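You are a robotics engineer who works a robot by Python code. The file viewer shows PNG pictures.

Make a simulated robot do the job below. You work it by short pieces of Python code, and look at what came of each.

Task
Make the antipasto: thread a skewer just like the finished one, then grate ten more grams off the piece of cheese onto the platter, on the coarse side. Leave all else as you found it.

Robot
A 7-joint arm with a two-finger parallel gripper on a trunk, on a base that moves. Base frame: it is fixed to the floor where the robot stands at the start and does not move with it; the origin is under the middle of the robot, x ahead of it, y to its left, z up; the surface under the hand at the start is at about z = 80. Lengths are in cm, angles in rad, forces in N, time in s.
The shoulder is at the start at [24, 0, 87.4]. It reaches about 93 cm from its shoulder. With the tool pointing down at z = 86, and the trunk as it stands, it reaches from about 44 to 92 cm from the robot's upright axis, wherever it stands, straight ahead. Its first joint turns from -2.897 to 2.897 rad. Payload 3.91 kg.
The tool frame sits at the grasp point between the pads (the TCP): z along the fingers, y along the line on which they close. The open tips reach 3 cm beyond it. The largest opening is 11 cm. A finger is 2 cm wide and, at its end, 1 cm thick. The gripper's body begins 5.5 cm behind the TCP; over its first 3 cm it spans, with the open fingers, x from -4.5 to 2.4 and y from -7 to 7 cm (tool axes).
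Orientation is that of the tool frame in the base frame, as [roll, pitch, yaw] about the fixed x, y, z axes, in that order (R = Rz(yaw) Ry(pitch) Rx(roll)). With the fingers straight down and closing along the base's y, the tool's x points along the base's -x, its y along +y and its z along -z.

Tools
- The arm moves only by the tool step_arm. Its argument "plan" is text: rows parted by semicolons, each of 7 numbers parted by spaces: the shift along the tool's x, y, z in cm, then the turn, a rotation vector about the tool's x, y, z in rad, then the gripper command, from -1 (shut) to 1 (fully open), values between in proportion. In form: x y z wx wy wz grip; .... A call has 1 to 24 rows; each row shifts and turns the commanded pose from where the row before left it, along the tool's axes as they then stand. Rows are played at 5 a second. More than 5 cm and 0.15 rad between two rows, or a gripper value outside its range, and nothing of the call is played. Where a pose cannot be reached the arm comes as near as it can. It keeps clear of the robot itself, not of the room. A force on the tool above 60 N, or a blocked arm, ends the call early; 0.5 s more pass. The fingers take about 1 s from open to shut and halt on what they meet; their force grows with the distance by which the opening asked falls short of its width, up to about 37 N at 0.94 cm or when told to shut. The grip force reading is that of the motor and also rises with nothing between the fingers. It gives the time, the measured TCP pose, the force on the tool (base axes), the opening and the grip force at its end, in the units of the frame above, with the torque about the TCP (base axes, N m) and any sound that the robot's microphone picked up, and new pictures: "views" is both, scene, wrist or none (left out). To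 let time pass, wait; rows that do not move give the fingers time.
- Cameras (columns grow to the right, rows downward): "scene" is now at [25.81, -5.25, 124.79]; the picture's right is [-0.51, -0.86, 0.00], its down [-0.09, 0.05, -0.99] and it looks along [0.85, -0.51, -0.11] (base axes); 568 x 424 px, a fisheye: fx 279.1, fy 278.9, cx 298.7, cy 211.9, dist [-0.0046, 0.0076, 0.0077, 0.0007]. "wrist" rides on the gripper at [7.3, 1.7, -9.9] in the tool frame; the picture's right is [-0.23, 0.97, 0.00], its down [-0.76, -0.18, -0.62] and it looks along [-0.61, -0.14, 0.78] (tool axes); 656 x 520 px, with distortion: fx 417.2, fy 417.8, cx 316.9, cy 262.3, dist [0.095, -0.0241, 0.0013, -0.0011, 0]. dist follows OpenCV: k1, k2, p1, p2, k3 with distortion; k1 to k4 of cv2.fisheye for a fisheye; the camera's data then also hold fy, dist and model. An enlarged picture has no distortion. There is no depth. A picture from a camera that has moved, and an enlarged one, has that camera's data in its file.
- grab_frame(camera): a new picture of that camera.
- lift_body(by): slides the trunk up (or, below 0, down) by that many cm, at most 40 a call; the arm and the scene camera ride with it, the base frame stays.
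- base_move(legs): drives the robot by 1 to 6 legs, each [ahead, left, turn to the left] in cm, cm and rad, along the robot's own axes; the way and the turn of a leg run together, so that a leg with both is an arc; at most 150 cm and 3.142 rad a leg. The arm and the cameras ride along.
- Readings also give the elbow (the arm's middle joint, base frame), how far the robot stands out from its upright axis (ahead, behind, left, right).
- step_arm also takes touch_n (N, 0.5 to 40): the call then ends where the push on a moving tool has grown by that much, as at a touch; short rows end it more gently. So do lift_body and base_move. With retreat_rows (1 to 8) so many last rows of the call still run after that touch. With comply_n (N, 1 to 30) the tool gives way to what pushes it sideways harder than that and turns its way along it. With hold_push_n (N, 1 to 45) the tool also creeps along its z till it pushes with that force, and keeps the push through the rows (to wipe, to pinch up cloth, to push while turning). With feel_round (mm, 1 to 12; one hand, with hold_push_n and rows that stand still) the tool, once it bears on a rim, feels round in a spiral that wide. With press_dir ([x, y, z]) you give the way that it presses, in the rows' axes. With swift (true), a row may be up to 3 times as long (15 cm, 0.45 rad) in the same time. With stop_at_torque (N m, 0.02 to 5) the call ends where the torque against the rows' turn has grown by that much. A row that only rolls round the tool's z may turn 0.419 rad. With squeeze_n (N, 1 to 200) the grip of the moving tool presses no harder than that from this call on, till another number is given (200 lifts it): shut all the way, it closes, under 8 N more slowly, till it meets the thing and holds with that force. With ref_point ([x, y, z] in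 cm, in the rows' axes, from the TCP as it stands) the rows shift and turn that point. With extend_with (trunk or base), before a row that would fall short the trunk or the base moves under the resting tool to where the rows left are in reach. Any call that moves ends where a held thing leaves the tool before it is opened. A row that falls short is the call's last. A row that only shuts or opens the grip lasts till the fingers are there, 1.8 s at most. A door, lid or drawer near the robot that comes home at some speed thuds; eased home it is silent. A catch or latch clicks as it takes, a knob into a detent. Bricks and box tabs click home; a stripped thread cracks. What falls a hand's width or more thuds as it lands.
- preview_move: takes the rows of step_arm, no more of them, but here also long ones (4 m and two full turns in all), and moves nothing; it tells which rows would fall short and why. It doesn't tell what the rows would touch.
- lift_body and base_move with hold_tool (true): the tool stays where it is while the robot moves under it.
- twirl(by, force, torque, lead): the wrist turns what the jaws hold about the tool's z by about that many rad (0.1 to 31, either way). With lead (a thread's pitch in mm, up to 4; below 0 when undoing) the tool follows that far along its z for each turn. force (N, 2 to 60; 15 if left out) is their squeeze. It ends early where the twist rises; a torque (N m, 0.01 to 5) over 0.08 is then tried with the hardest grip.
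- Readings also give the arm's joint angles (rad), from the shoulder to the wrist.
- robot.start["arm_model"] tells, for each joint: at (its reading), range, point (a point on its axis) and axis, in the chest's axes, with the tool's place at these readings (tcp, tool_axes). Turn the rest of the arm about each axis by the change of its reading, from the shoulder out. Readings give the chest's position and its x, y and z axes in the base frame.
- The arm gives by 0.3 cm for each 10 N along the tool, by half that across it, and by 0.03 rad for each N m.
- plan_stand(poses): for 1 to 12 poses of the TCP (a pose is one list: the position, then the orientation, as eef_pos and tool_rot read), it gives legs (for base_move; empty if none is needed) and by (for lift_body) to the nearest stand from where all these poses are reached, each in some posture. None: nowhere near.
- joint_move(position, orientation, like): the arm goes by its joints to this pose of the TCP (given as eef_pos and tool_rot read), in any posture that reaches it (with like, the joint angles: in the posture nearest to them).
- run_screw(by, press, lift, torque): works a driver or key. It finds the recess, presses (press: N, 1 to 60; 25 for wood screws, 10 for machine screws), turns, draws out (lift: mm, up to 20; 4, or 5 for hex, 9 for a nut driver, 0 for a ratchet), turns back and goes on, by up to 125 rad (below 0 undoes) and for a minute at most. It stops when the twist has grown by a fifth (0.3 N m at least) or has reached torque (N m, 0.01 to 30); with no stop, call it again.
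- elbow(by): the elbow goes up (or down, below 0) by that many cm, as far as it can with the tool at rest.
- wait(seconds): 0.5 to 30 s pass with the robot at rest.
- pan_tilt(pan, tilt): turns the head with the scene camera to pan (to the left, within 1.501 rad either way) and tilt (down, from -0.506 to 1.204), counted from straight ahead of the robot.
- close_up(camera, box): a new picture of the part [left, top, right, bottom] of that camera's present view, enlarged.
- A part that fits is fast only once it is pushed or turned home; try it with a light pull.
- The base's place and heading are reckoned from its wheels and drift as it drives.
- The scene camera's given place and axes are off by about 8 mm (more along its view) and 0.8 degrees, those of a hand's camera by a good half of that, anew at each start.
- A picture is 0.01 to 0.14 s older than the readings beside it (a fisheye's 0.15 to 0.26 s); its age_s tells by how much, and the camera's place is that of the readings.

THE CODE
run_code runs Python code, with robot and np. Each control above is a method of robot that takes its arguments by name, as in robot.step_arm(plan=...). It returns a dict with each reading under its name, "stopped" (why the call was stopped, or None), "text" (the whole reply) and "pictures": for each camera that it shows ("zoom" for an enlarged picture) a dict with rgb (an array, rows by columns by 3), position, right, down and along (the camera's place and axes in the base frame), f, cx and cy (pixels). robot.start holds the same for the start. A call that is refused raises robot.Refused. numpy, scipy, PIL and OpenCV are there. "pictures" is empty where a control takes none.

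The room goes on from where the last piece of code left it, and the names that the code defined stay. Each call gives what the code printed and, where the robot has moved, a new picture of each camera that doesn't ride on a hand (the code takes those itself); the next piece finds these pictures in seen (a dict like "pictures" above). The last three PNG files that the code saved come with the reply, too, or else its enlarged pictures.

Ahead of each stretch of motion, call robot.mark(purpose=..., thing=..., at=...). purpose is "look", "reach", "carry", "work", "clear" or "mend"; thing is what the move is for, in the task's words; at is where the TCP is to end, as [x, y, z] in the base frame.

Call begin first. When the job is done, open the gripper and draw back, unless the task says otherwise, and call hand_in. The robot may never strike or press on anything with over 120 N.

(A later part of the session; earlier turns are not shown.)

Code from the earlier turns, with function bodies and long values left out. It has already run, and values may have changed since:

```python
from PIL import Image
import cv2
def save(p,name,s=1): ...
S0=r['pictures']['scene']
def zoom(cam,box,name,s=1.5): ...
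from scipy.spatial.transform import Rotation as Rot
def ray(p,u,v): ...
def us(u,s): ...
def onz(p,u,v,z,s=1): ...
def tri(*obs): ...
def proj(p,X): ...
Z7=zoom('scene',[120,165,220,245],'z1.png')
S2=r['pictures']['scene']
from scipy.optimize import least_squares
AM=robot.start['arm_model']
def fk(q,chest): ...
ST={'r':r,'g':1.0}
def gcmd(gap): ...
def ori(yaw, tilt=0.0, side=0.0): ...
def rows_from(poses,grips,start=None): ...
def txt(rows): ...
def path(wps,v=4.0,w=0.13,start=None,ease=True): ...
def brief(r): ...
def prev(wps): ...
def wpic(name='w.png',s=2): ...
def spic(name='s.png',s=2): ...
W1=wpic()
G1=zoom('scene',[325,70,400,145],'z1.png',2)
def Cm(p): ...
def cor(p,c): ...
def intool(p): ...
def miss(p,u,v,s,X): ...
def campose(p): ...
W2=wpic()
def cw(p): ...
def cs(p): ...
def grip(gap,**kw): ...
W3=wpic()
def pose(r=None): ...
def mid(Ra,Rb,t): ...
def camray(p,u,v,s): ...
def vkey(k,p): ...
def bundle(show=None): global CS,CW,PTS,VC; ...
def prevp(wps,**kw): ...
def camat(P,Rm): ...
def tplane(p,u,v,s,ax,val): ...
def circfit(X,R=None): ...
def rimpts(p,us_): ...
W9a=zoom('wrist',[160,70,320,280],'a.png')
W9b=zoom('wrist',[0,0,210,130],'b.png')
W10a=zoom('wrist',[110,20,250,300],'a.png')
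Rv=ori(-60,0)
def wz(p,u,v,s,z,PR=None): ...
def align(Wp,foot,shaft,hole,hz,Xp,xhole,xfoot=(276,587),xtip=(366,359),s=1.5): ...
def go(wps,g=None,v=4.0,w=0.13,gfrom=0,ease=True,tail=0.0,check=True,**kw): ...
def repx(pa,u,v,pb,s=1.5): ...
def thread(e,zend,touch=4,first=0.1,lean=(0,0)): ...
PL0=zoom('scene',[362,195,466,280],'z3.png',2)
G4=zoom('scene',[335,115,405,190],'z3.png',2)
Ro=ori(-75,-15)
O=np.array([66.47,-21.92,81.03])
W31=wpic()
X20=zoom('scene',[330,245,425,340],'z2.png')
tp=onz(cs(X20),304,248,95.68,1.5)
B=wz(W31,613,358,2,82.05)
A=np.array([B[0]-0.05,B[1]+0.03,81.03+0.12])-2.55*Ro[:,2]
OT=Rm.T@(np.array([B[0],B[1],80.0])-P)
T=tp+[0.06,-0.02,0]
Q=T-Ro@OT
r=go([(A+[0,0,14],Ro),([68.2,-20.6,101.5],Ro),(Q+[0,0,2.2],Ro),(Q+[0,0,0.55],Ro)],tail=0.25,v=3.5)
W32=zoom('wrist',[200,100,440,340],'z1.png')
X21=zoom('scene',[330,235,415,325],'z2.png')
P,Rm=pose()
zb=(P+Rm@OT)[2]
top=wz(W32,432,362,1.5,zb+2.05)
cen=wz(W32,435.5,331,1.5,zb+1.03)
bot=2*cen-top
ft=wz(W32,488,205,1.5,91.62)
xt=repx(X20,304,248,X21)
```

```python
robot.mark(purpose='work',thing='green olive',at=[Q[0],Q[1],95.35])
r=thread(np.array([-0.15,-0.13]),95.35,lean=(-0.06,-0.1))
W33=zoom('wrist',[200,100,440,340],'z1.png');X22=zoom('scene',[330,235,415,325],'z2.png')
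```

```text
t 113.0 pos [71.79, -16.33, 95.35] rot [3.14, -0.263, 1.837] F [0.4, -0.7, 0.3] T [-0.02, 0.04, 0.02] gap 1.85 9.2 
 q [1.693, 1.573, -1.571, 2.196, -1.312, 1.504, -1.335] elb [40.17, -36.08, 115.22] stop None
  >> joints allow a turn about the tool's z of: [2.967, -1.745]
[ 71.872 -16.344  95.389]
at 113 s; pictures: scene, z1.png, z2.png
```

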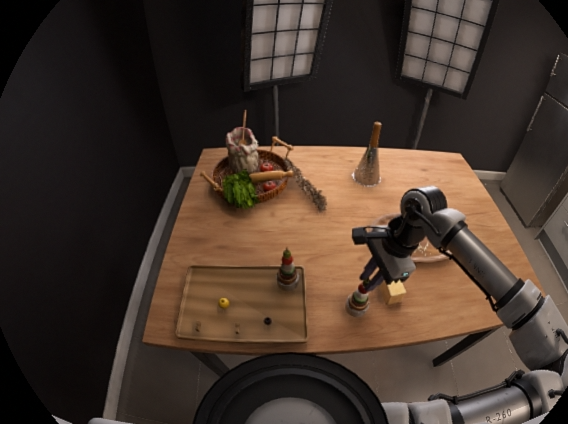

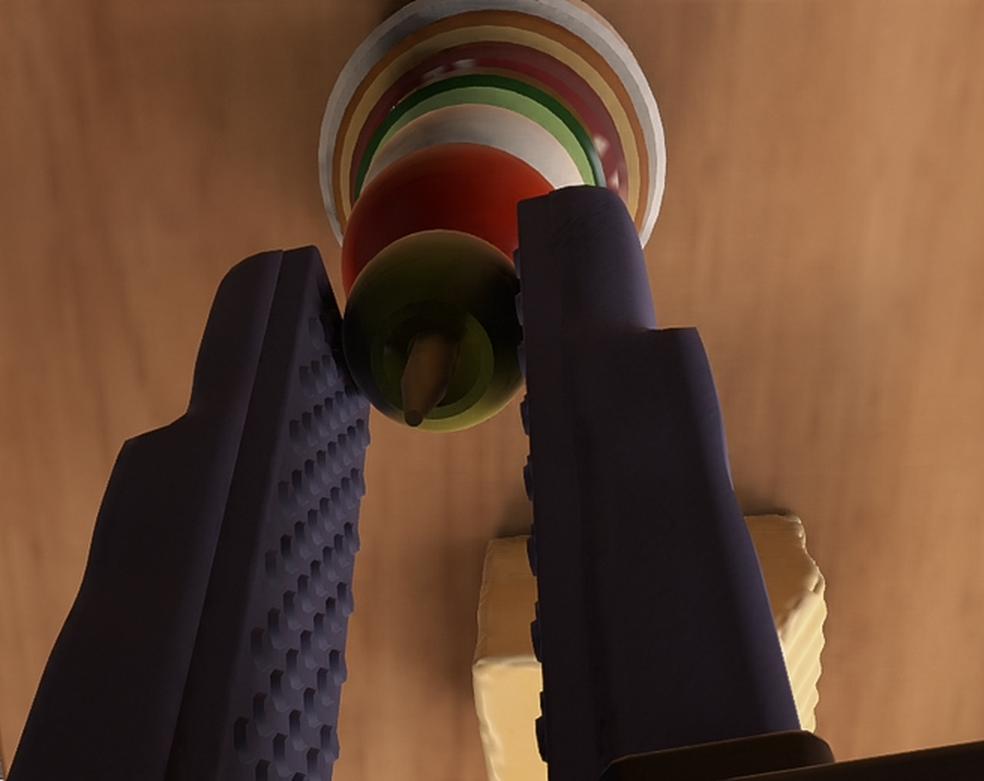

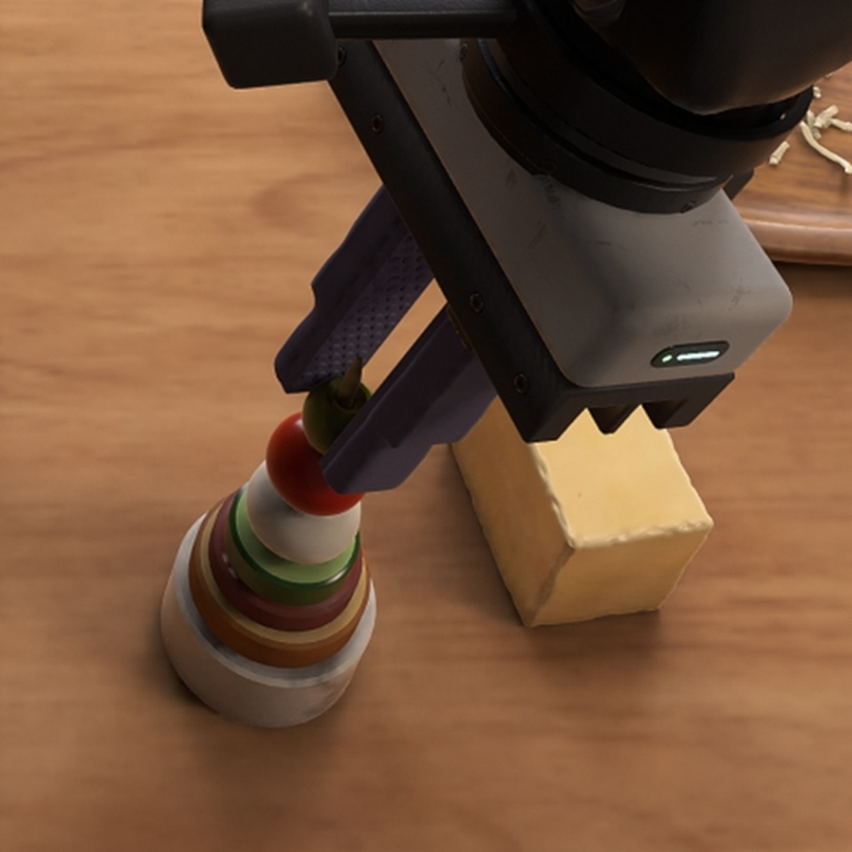

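```python
D=np.array([-0.15,0.05,0])
def sh(p): q=dict(p);q['position']=p['position']+D;return q
def r180(u,v): return 983-u,780-v
print('top',tri((cs(G4),673,167,2),(sh(cs(G1)),645,204,2),(cw(W10a),*r180(373,65),1.5),(sh(cw(W9a)),*r180(461,45),1.5)))
print('collar',tri((cs(G4),587,507,2),(sh(cs(G1)),580,531,2),(sh(cw(W9a)),*r180(499,250),1.5)))
rim=[onz(cs(G4),u,v,80.2,2) for u,v in ((284,935),(297,985),(345,1035),(420,1068),(510,1079),(600,1063),(655,1022),(670,980),(298,887))]
def cfit(X):
    X=np.array(X)[:,:2];f=lambda c:np.linalg.norm(X-c[:2],axis=1)-c[2];so=least_squares(f,np.r_[X.mean(0),5]);return so.x,np.std(f(so.x))
print('rim',cfit(rim));GC=cfit(rim)[0][:2]
def atax(p,u,v,s,c):
    o,d=ray(p,us(u,s),us(v,s));t=(np.array(c[:2])-o[:2])@d[:2]/(d[:2]@d[:2]);X=o+t*d;e=X[:2]-c[:2];return round(float(np.cross(np.r_[d[:2],0],np.r_[e,0])[2]/np.linalg.norm(d[:2])),2),round(float(X[2]),2)
for (a,b) in (((432,65),(491,56)),((438,110),(498,100)),((449,165),(508,155)),((459,215),(521,203)),((464,254),(533,243)),((461,262),(537,250)),((446,585),(683,548))):
    print(atax(sh(cw(W9a)),*r180(*a),1.5,GC),atax(sh(cw(W9a)),*r180(*b),1.5,GC))
print('shred',tri((cs(PL0),298,550,2),(sh(cw(W9b)),*r180(474,555),1.5),(sh(cs(Z7)),197,512,1.5)),tri((cs(PL0),495,665,2),(sh(cw(W9b)),*r180(942,637),1.5),(sh(cs(Z7)),398,497,1.5)))
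print('crumb',tri((cs(PL0),686,702,2),(sh(cs(Z7)),550,445,1.5)))
print('floor',[onz(cs(PL0),u,v,80.7,2).round(1) for u,v in ((180,510),(210,435),(300,385),(450,365),(600,385),(760,440),(860,520),(897,620),(860,685),(760,730),(620,742),(420,705),(260,635))])
print('rim',[onz(cs(PL0),u,v,82,2).round(1) for u,v in ((76,480),(450,314),(1029,620),(620,785))])
print('heap top',tri((sh(cw(W9b)),*r180(770,280),1.5),(sh(cs(Z7)),335,365,1.5)))
# top view of the platter
def topview(p,x0,x1,y0,y1,z,k=25):
    xs=np.arange(x1,x0,-1/k);ys=np.arange(y1,y0,-1/k);Y,X=np.meshgrid(ys,xs);d=np.stack([X,Y,np.full_like(X,z)],-1)-p['position']
    u=(d@p['right'])/(d@p['along'])*p['f']+p['cx'];v=(d@p['down'])/(d@p['along'])*p['f']+p['cy']
    im=cv2.remap(p['rgb'],u.astype('f4'),v.astype('f4'),cv2.INTER_CUBIC)
    for x in range(int(x0),int(x1)+1):
        if x%5==0: cv2.line(im,(0,int((x1-x)*k)),(im.shape[1],int((x1-x)*k)),(0,200,255),1);cv2.putText(im,str(x),(2,int((x1-x)*k)-2),0,0.5,(255,255,255))
    for y in range(int(y0),int(y1)+1):
        if y%5==0: cv2.line(im,(int((y1-y)*k),0),(int((y1-y)*k),im.shape[0]),(0,200,255),1);cv2.putText(im,str(y),(int((y1-y)*k)+2,14),0,0.5,(255,255,255))
    return im
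Image.fromarray(topview(cs(PL0),81,109,-58,-18,80.7)).save('a.png')
```

```text
top (array([124.51 , -27.053, 103.803]), [0.05, 0.09, 0.06, 0.08])
collar (array([124.533, -27.001,  94.663]), [0.02, 0.03, 0.01])
rim (array([124.679, -26.98 ,   5.36 ]), np.float64(0.06067607296529353))
(1.24, 103.2) (-1.36, 103.09)
(1.37, 101.19) (-1.28, 101.13)
(1.38, 98.71) (-1.23, 98.67)
(1.38, 96.47) (-1.37, 96.5)
(1.5, 94.74) (-1.53, 94.69)
(1.7, 94.42) (-1.64, 94.36)
(5.1, 80.71) (-5.18, 80.83)
shred (array([ 93.538, -30.093,  81.261]), [0.03, 0.04, 0.02]) (array([ 89.086, -35.569,  80.947]), [0.06, 0.04, 0.04])
crumb (array([ 87.577, -41.32 ,  81.142]), [0.01, 0.01])
floor [array([ 95.7, -26.7,  80.7]), array([ 99.2, -28.5,  80.7]), array([101.7, -32.3,  80.7]), array([102.8, -38.2,  80.7]), array([101.9, -43.4,  80.7]), array([ 99.3, -48.4,  80.7]), array([ 95.7, -50.5,  80.7]), array([ 91.4, -50. ,  80.7]), array([ 88.7, -47.6,  80.7]), array([ 86.8, -43.7,  80.7]), array([ 86.3, -38.9,  80.7]), array([ 87.6, -32.8,  80.7]), array([ 90.4, -28.2,  80.7])]
rim [array([ 95.9, -22.8,  82. ]), array([104.2, -38.1,  82. ]), array([ 90.4, -53.4,  82. ]), array([ 83.8, -37.6,  82. ])]
heap top (array([ 94.436, -36.895,  84.597]), [0.1, 0.1])
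at 113 s; pictures: a.png
```

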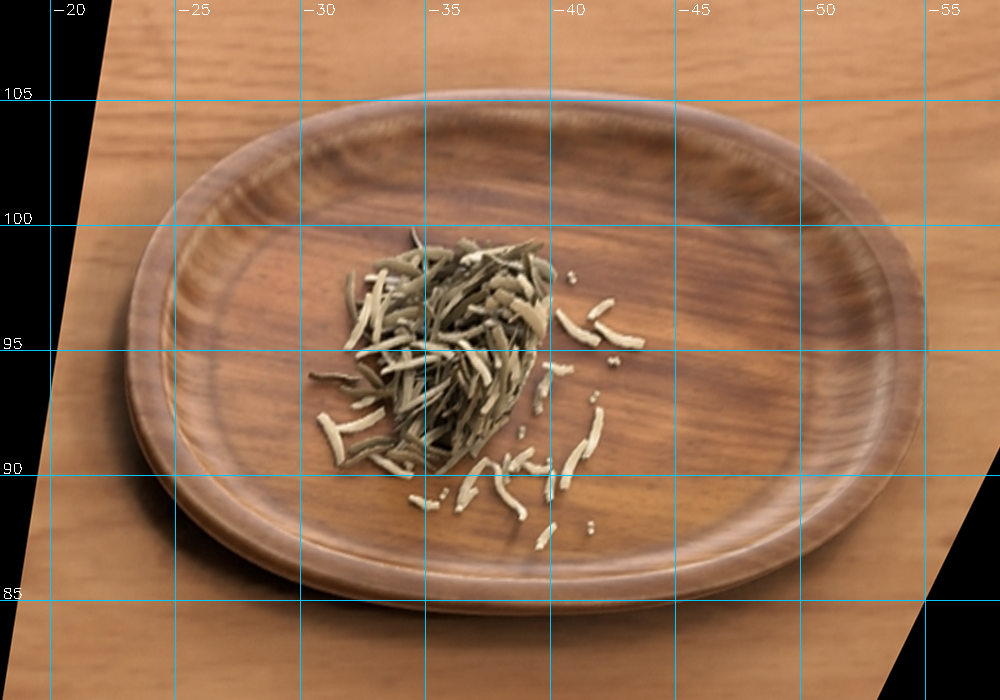

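```python
robot.mark(purpose='clear',thing='green olive',at=[Q[0],Q[1],101])
r=grip(3.4)
def otop(head,tilt): return ori(head-180,-tilt)
P=ST['cmd'][0];GH=np.array([124.55,-27.0,100.6])
Rg0=otop(-45,58);Rg=otop(-28,60)
robot.mark(purpose='reach',thing='grater',at=list(GH-1.2*Rg[:,2]))
wp=[(P+[0.2,-0.6,6],Ro),([92,-14,108],mid(Ro,Rg0,0.6)),([113,-14,104],Rg0)]
print(prevp(wp+[(GH-1.2*Rg[:,2],Rg)]))
r=go(wp,g=gcmd(6),gfrom=3)
W34=wpic();X23=zoom('scene',[255,235,400,325],'z2.png',2)
```

```text
t 113.7 pos [71.8, -16.32, 95.35] rot [3.14, -0.263, 1.837] F [0.8, 0.0, -0.5] T [0.0, 0.01, 0.03] gap 3.38 0.0 
 q [1.693, 1.573, -1.571, 2.196, -1.314, 1.504, -1.335] elb [40.17, -36.08, 115.22] stop None
  >> mean force: [-0.33, 0.01, -0.06]
  >> joints allow a turn about the tool's z of: [2.967, -1.745]
every row is in reach
t 118.6 pos [112.8, -14.06, 103.99] rot [3.137, -1.009, -0.787] F [-0.7, 0.3, 0.6] T [0.01, -0.03, -0.01] gap 5.97 0.0 
 q [0.731, 1.6, -1.611, 1.386, -2.543, 1.454, 1.534] elb [70.24, -21.07, 115.94] stop None
  >> joints allow a turn about the tool's z of: [1.571, -4.887]
 err [-0.205 -0.063 -0.005] [ 0.001  0.003 -0.004] rows 22
at 119 s; pictures: scene, w.png, z2.png
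```

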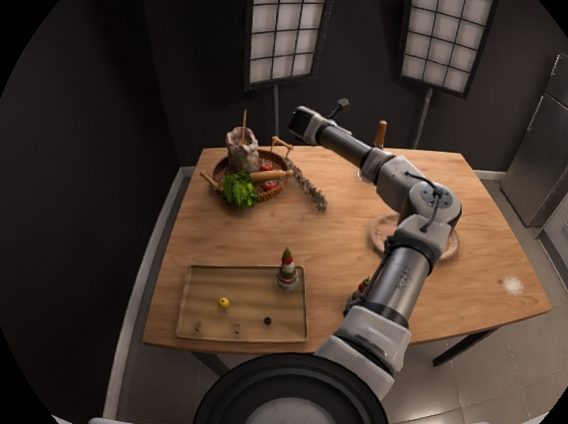

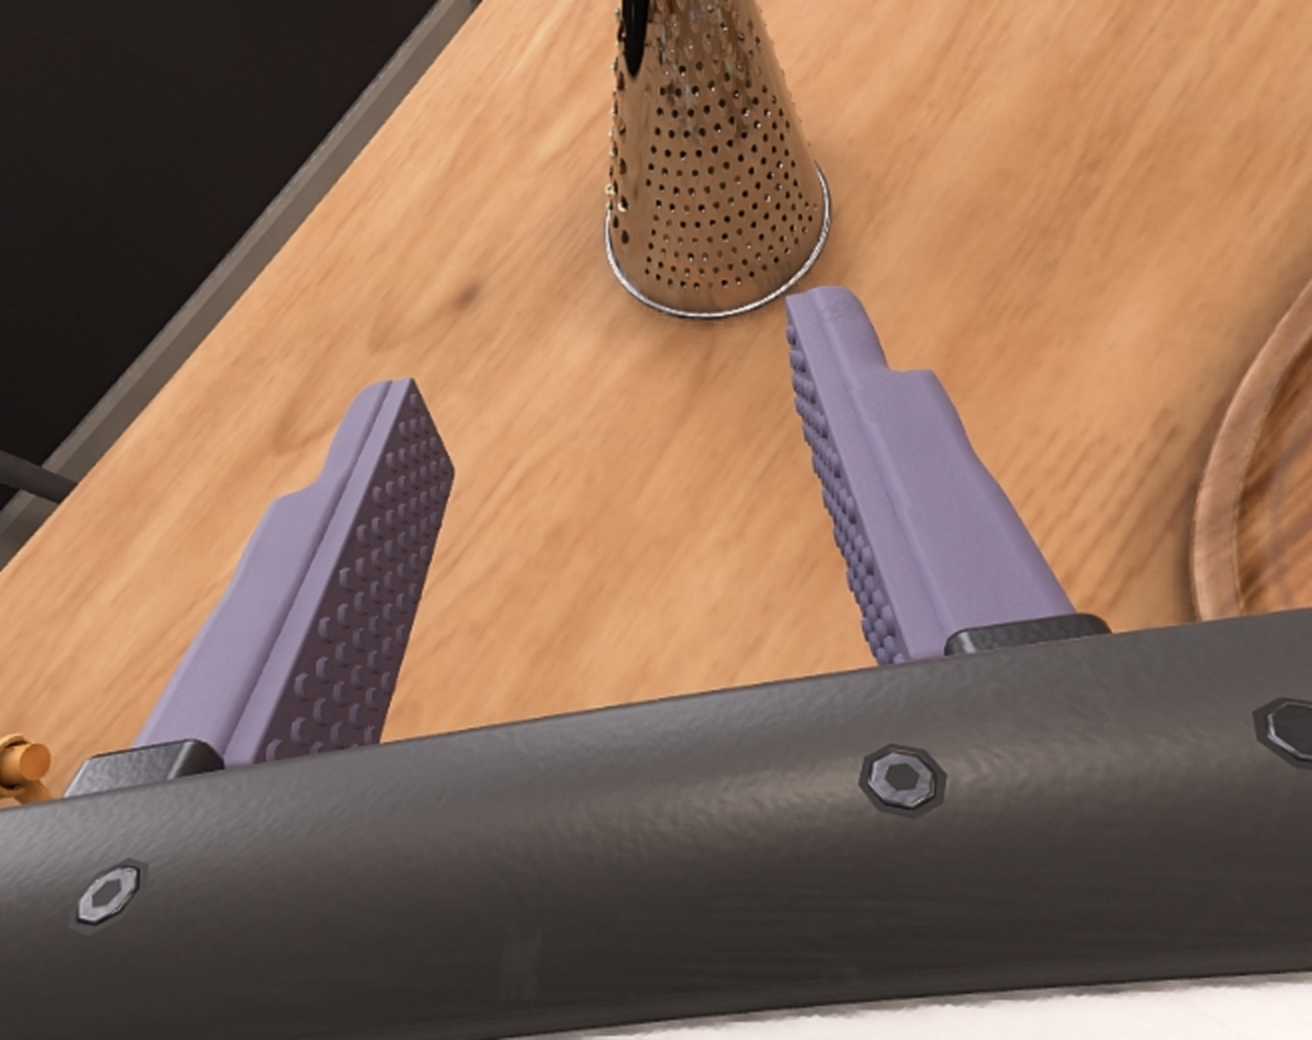

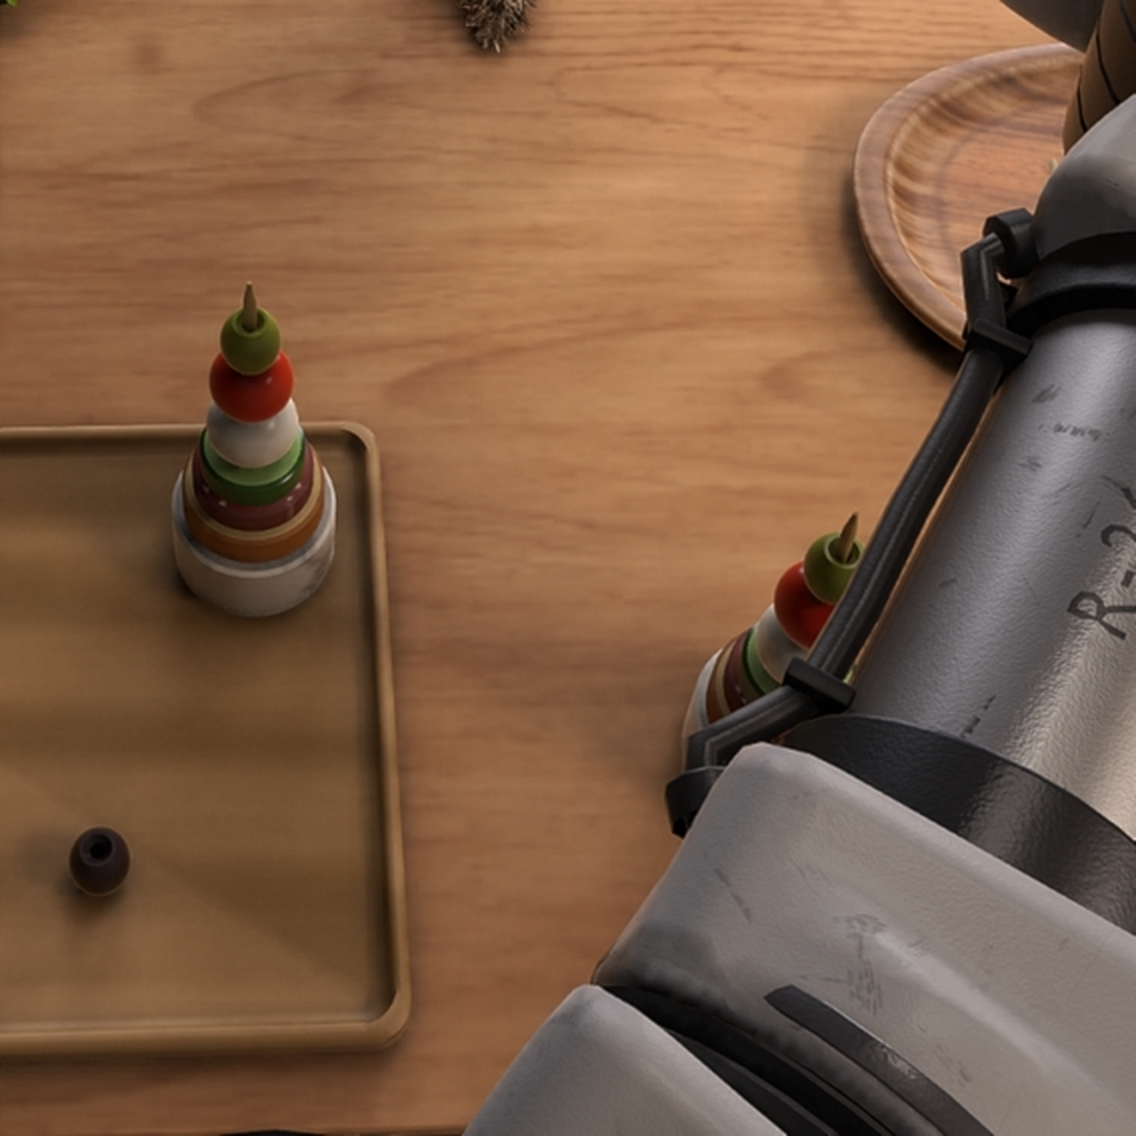

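```python
W34a=zoom('wrist',[285,0,435,168],'z1.png',2)
def unwrap(p,c,z0=80.0,k=3):
    az=np.radians(np.arange(0,360,1/k));zs=np.arange(14.6,0,-0.04);A,Z=np.meshgrid(az,zs);Rr=5.3-Z*(5.3-1.58)/14.6
    X=np.stack([c[0]+Rr*np.cos(A),c[1]+Rr*np.sin(A),z0+Z],-1);d=X-p['position']
    n=np.stack([np.cos(A),np.sin(A),np.full_like(A,0.255)],-1);vis=(n*d).sum(-1)<0
    u=(d@p['right'])/(d@p['along'])*p['f']+p['cx'];v=(d@p['down'])/(d@p['along'])*p['f']+p['cy']
    im=cv2.remap(p['rgb'],u.astype('f4'),v.astype('f4'),cv2.INTER_CUBIC)*vis[...,None].astype('u1');im=np.ascontiguousarray(im)
    for a in range(0,360,30): cv2.line(im,(a*k,im.shape[0]-12),(a*k,im.shape[0]),(0,200,255),1);cv2.putText(im,str(a),(a*k+2,im.shape[0]-3),0,0.45,(255,255,255))
    return im
print(cfit([onz(cw(W34),u,v,80.2,2) for u,v in ((607,230),(618,272),(655,304),(710,316),(770,298),(812,258),(828,210),(822,172))]))
Image.fromarray(np.vstack([unwrap(cw(W34a),[124.6,-27.0]),unwrap(cs(G4),GC),unwrap(cw(W10a),[124.6,-27.0])])).save('a.png')
```

```text
(array([126.981, -32.357,   5.391]), np.float64(0.03646432318389607))
at 119 s; pictures: z1.png, a.png
```

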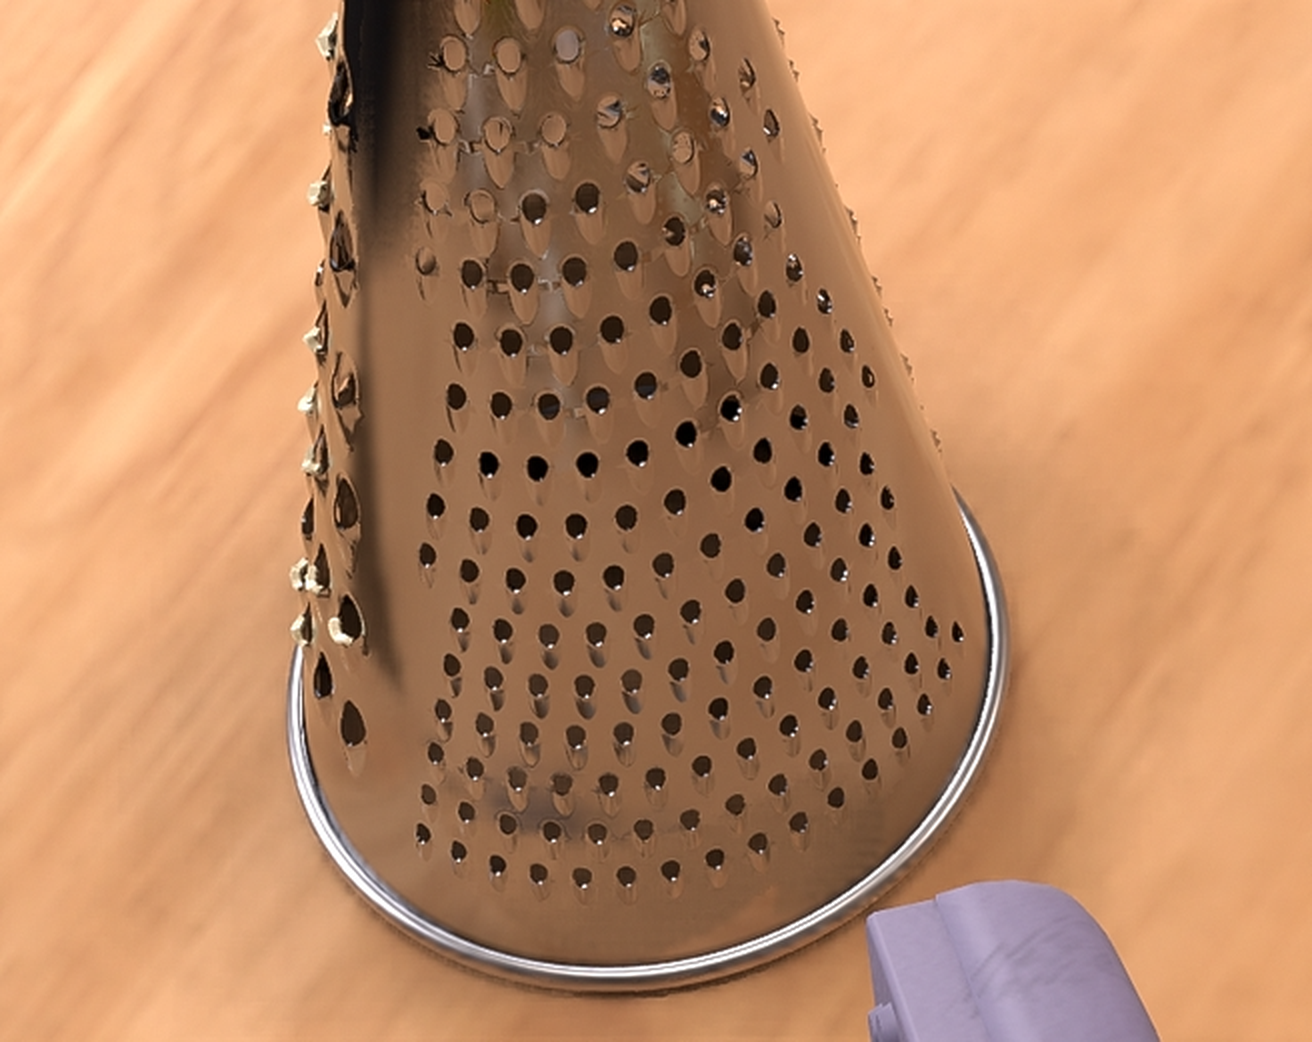

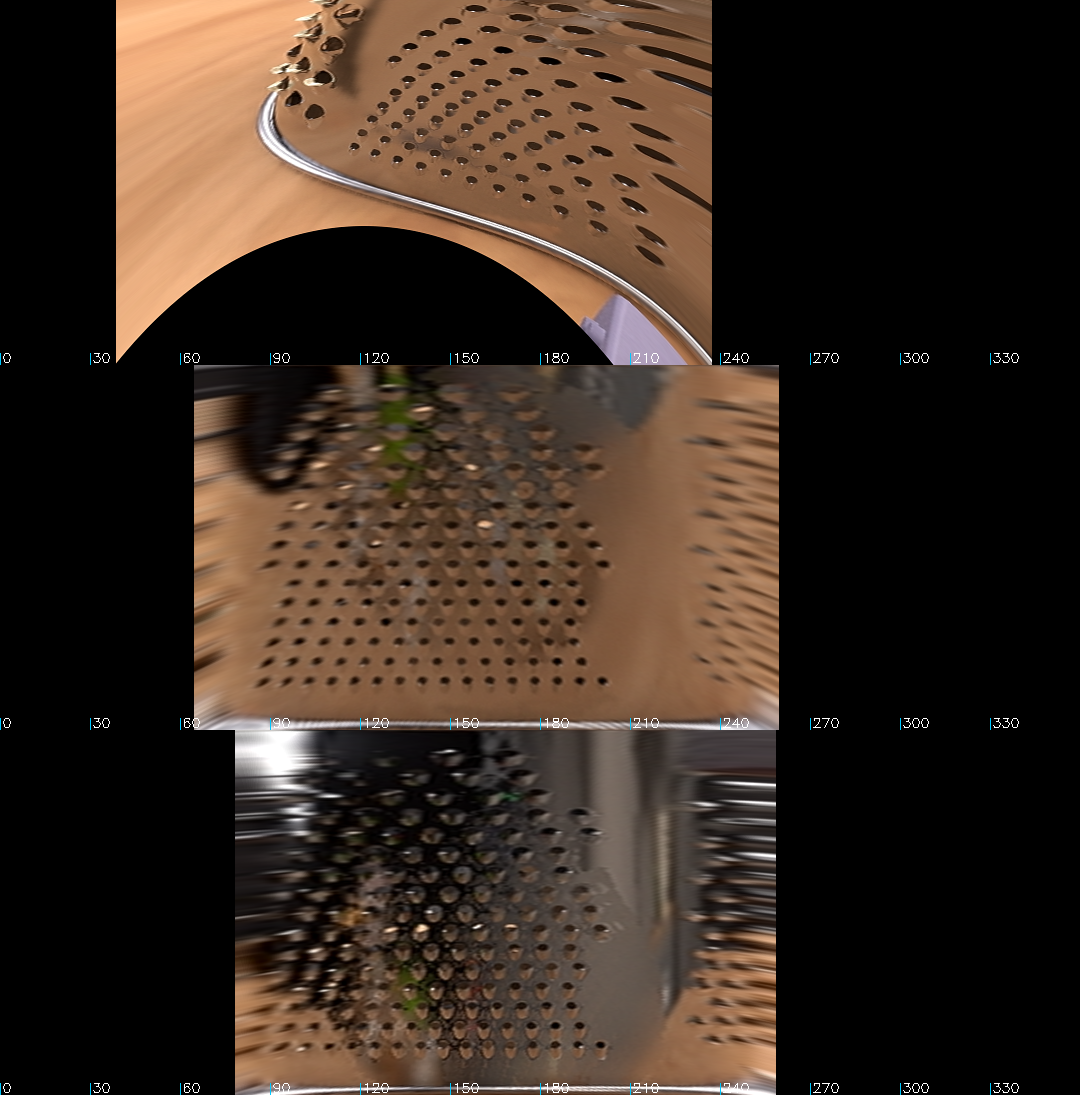

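```python
G5=zoom('scene',[335,115,405,190],'z1.png',1.5)
GC2=np.array([126.98,-32.36])
Image.fromarray(unwrap(cw(W34a),GC2)).save('a.png')
lo,hi=np.array(AM['range']).T
def ik(P,Rm,base,q0,ez=None,cz=115.2):
    Rb=Rot.from_euler('z',base[2]).as_matrix();ch=np.array([base[0],base[1],cz])+Rb@[14,0,0]
    Pl=Rb.T@(np.array(P)-ch);Rl=Rb.T@Rm
    def f(q):
        p,R_,pts=fk(q,np.zeros(3));e=(pts[5][2]/2+5) if ez is None else ez-cz
        return np.r_[p-Pl,30*Rot.from_matrix(R_@Rl.T).as_rotvec(),0.02*(pts[3][2]-e)]
    so=least_squares(f,np.clip(q0,lo+1e-3,hi-1e-3),bounds=(lo,hi));pts=fk(so.x,np.zeros(3))[2]
    return so.x,np.linalg.norm(so.fun[:6]),Rb@pts[3]+ch,Rb@pts[5]+ch
def eul(Rm): return list(Rot.from_matrix(Rm).as_euler('xyz'))
CG=np.array([74.5,-25.65,82.7]);GPl=np.array([95.3,-44.5])
def keyposes(t):
    Ra=otop(-21,t);Rb=otop(-21+145,t);Rc=otop(9,52);Rd=otop(-18,38);hd=np.array([np.cos(-.314),np.sin(-.314),0])
    return [(np.r_[GC2,101.3]-Ra[:,2],Ra),(np.r_[GC2,107]-Ra[:,2],Ra),(np.r_[GPl,108]-Rb[:,2],Rb),(np.r_[GPl,102.3]-Rb[:,2],Rb),(CG+[0,0,8]-Rc[:,2],Rc),(CG-Rc[:,2],Rc),(np.r_[GPl,93]-6*hd-Rd[:,2],Rd),(np.r_[GPl,86]-8*hd-Rd[:,2],Rd)]
for base,t in (((29,-3,0),28),((30,2,-0.25),28),((33,3,-0.2),22)):
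    q=np.array(ST['r']['joint angles']);print(base)
    for P_,R_ in keyposes(t):
        q,e,el,wr=ik(P_,R_,base,q);print(q.round(2),round(e,2),el.round(0),wr.round(0))
print(robot.plan_stand(poses=[list(a)+eul(b) for a,b in keyposes(28)])['text'])
```

```text
(29, -3, 0)
[ 0.7   1.83 -2.06  0.74 -1.2   0.99  0.36] 0.0 [ 82. -23. 123.] [118. -29. 120.]
[ 0.66  1.92 -2.14  0.67 -1.05  1.05  0.29] 0.0 [ 82. -22. 126.] [118. -29. 126.]
[ 1.1   1.93 -2.11  0.69 -0.71  1.97 -2.65] 0.0 [ 71. -32. 126.] [101. -53. 127.]
[ 1.15  1.84 -2.03  0.76 -0.81  1.89 -2.61] 0.0 [ 70. -34. 123.] [101. -53. 121.]
[ 2.61  1.6  -2.01  2.54 -1.57  0.43 -0.45] 0.0 [ 23. -24. 115.] [ 58. -28. 104.]
[ 2.55  1.5  -2.23  2.42 -1.74  0.33 -0.48] 0.0 [ 25. -25. 111.] [ 58. -28.  96.]
[ 1.99  1.66 -1.77  2.06 -1.92  0.76  0.55] 0.0 [ 42. -37. 118.] [ 77. -39. 110.]
[ 2.01  1.57 -1.91  2.06 -2.11  0.68  0.61] 0.0 [ 41. -37. 114.] [ 75. -38. 103.]
(30, 2, -0.25)
[ 0.48  1.82 -2.    0.8  -1.28  1.    0.42] 0.0 [ 82. -25. 123.] [118. -29. 120.]
[ 0.45  1.91 -2.05  0.73 -1.16  1.06  0.35] 0.0 [ 82. -24. 126.] [118. -29. 126.]
[ 0.91  1.92 -1.99  0.77 -0.78  1.97 -2.58] 0.0 [ 70. -34. 126.] [101. -53. 127.]
[ 0.94  1.83 -1.95  0.84 -0.86  1.89 -2.55] 0.0 [ 69. -35. 123.] [101. -53. 121.]
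[ 2.38  1.6  -2.03  2.57 -1.61  0.43 -0.42] 0.0 [ 23. -24. 115.] [ 58. -28. 104.]
[ 2.31  1.5  -2.25  2.44 -1.8   0.33 -0.44] 0.0 [ 25. -26. 111.] [ 58. -28.  96.]
[ 1.74  1.66 -1.77  2.09 -1.95  0.77  0.58] 0.0 [ 42. -38. 118.] [ 77. -39. 110.]
[ 1.77  1.57 -1.91  2.09 -2.14  0.69  0.64] 0.0 [ 41. -38. 114.] [ 75. -38. 103.]
(33, 3, -0.2)
[ 0.58  1.84 -1.99  0.8  -1.22  1.11  0.34] 0.0 [ 84. -24. 123.] [119. -29. 121.]
[ 0.54  1.92 -2.04  0.73 -1.09  1.17  0.28] 0.0 [ 84. -23. 126.] [119. -29. 127.]
[ 1.13  1.92 -1.82  0.98 -0.93  1.89 -2.53] 0.0 [ 68. -34. 127.] [100. -51. 128.]
[ 1.15  1.83 -1.82  1.03 -0.99  1.81 -2.51] 0.0 [ 67. -35. 124.] [100. -51. 122.]
[ 2.54  1.59 -2.    2.52 -1.33  0.5  -0.74] 0.0 [ 25. -19. 115.] [ 58. -28. 104.]
[ 2.48  1.5  -2.22  2.4  -1.45  0.4  -0.83] 0.0 [ 26. -20. 111.] [ 58. -28.  96.]
[ 1.89  1.66 -1.77  2.08 -1.87  0.74  0.45] 0.0 [ 42. -35. 118.] [ 77. -39. 110.]
[ 1.91  1.57 -1.91  2.08 -2.06  0.66  0.5 ] 0.0 [ 41. -34. 114.] [ 75. -38. 103.]
legs: [[22.5, 0.0, 0.0]]
by: 0.0
at 119 s; pictures: scene, z1.png, a.png
```

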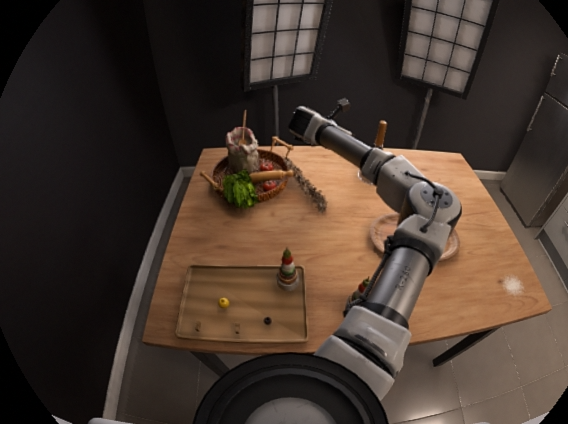

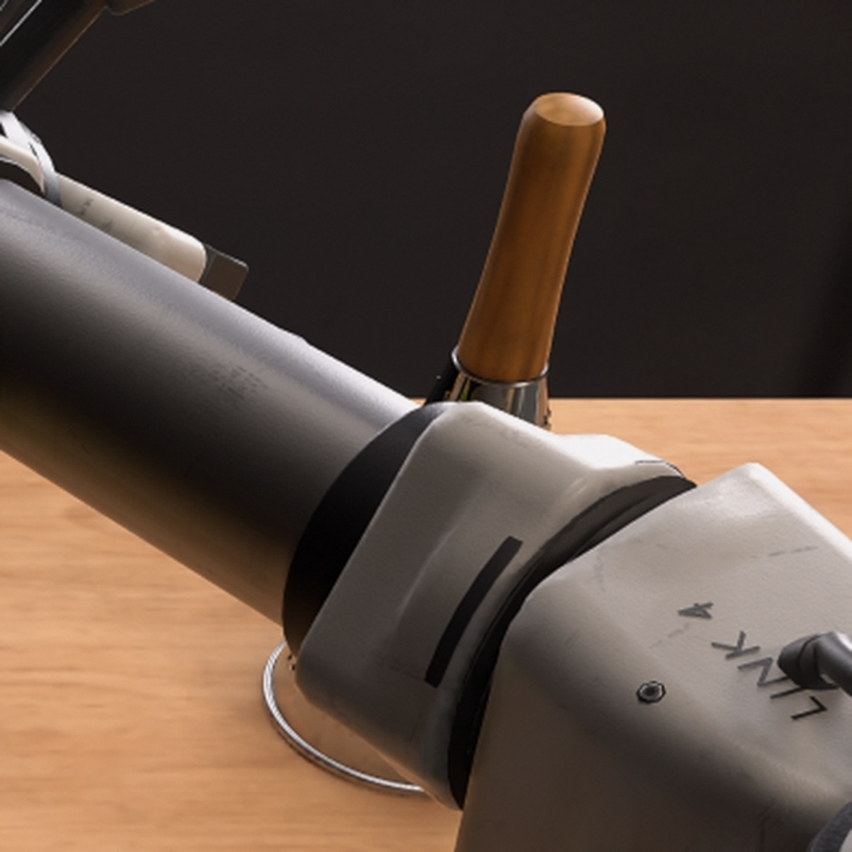

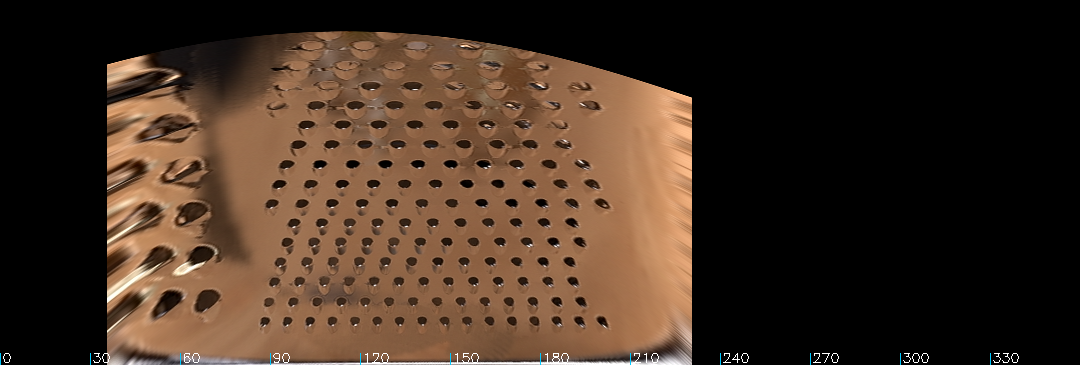

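```python
print('flange',tri((cw(W1),320,497,2),(cw(W2),292,523,2),(cw(W3),285,541,2)),onz(cw(W1),320,497,0,2),onz(cw(W1),120,540,0,2),onz(cw(W1),160,770,0,2))
print(onz(cw(W31),310,100,0,2),onz(cw(W31),45,75,0,2))
print('legs',onz(cs(S0),437,752,0,2),onz(cs(S0),910,714,0,2),'corners',onz(cs(S2),285,535,80,2),onz(cs(S2),1092,502,80,2))
print('top now',onz(cs(G5),568,109,103.8,1.5))
wpic('w.png',1)
```

```text
flange (array([13.783, 17.036,  3.492]), [0.38, 0.2, 0.18]) [11.665 17.438  0.   ] [-16.078  15.844   0.   ] [-16.355 -15.167   0.   ]
[ 28.373 -16.096   0.   ] [  1.515 -15.728   0.   ]
legs [64.788 32.311  0.   ] [ 68.685 -77.467   0.   ] corners [58.784 38.8   80.   ] [ 62.418 -83.25   80.   ]
top now [125.371 -29.145 103.8  ]
at 119 s; pictures: w.png
```

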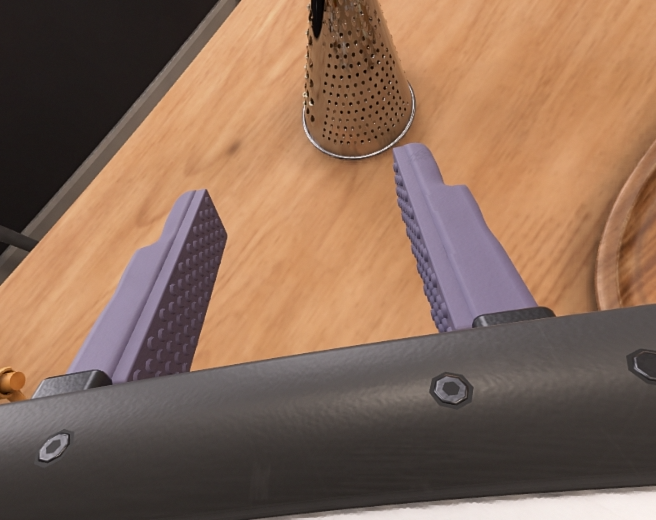

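```python
robot.mark(purpose='reach',thing='grater',at=[126.6,-32.2,102.2])
r=robot.base_move(legs=[[14.5,-6,0]],hold_tool=True);ST['r']=r;ST['cmd']=None;brief(r);print(r['robot x, y, heading'])
W35=wpic();S4=spic()
```

```text
t 122.5 pos [113.25, -13.98, 103.9] rot [3.14, -1.009, -0.785] F [-0.2, 0.7, -0.7] T [0.01, -0.01, -0.01] gap 5.97 0.0 
 q [0.908, 1.613, -1.604, 1.977, -2.527, 1.791, 1.768] elb [80.61, -31.88, 116.52] stop None
[31.42, -5.72, 0.01]
at 123 s; pictures: scene, w.png, s.png
```

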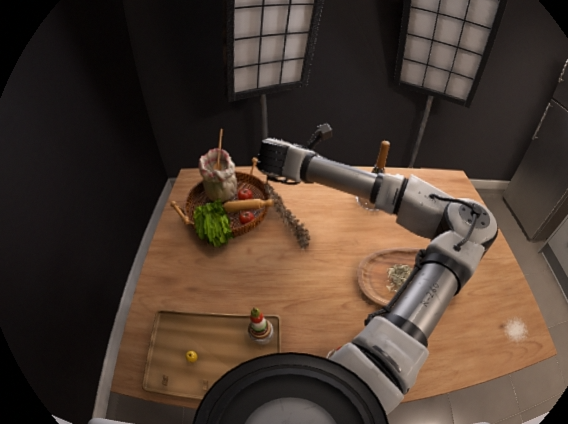

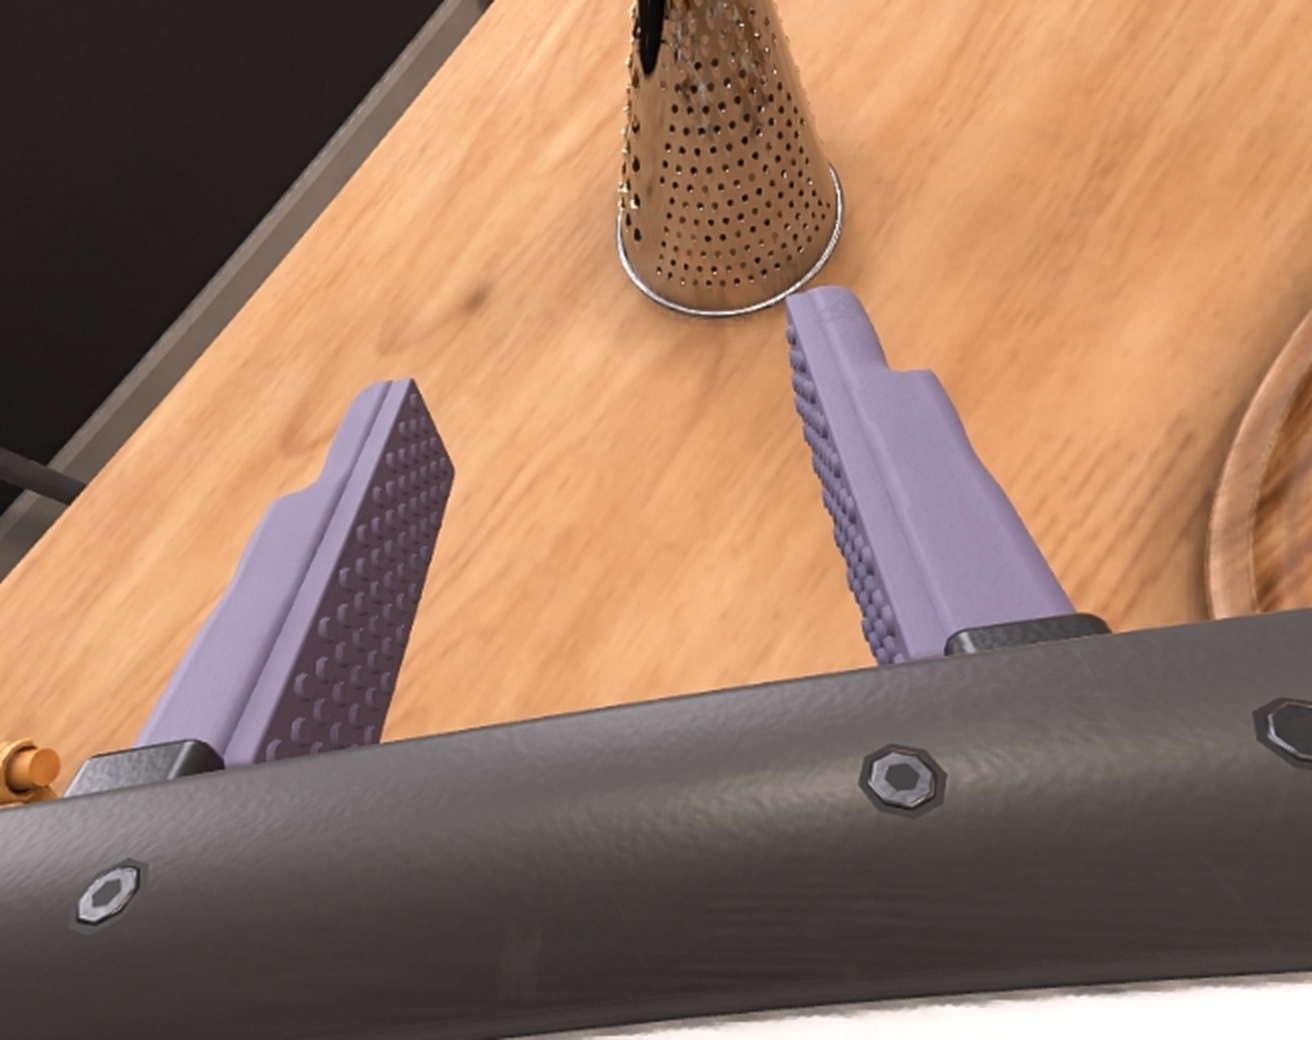

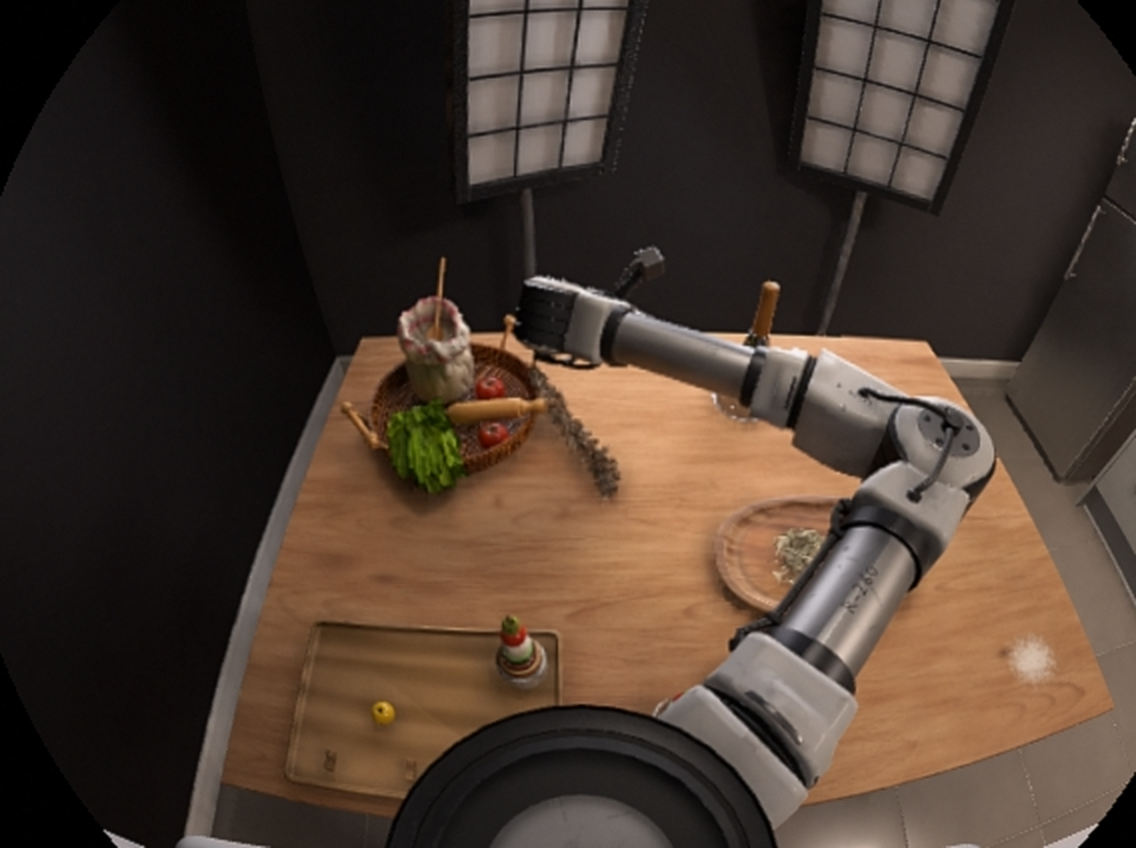

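```python
c=cfit([onz(cw(W35),u,v,80.2,2) for u,v in ((619,228),(630,270),(667,302),(722,314),(775,299),(824,256),(840,208),(834,170))]);print(c,onz(cs(S4),771,286,103.8,2))
GC2=c[0][:2]
Ra=otop(-32,25);GP_=np.r_[GC2,101.3]
r=go([([120,-25,108.5],mid(pose()[1],Ra,0.7)),(GP_-8*Ra[:,2],Ra)],tail=0.4)
W36=wpic();G6=zoom('scene',[335,115,435,215],'z1.png',1.5)
```

```text
(array([126.884, -32.62 ,   5.361]), np.float64(0.03875207410028158)) [126.694 -32.095 103.8  ]
t 124.2 pos [123.91, -30.83, 108.47] rot [-3.139, -0.434, -0.554] F [-0.8, 0.2, 0.2] T [-0.03, 0.03, 0.04] gap 5.97 0.2 
 q [0.867, 1.681, -1.393, 1.07, -1.857, 1.463, 0.759] elb [81.63, -30.62, 120.09] stop None
  >> joints allow a turn about the tool's z of: [2.269, -3.665]
 err [-0.122  0.061 -0.057] [0.004 0.001 0.005] rows 7
at 124 s; pictures: scene, w.png, z1.png
```

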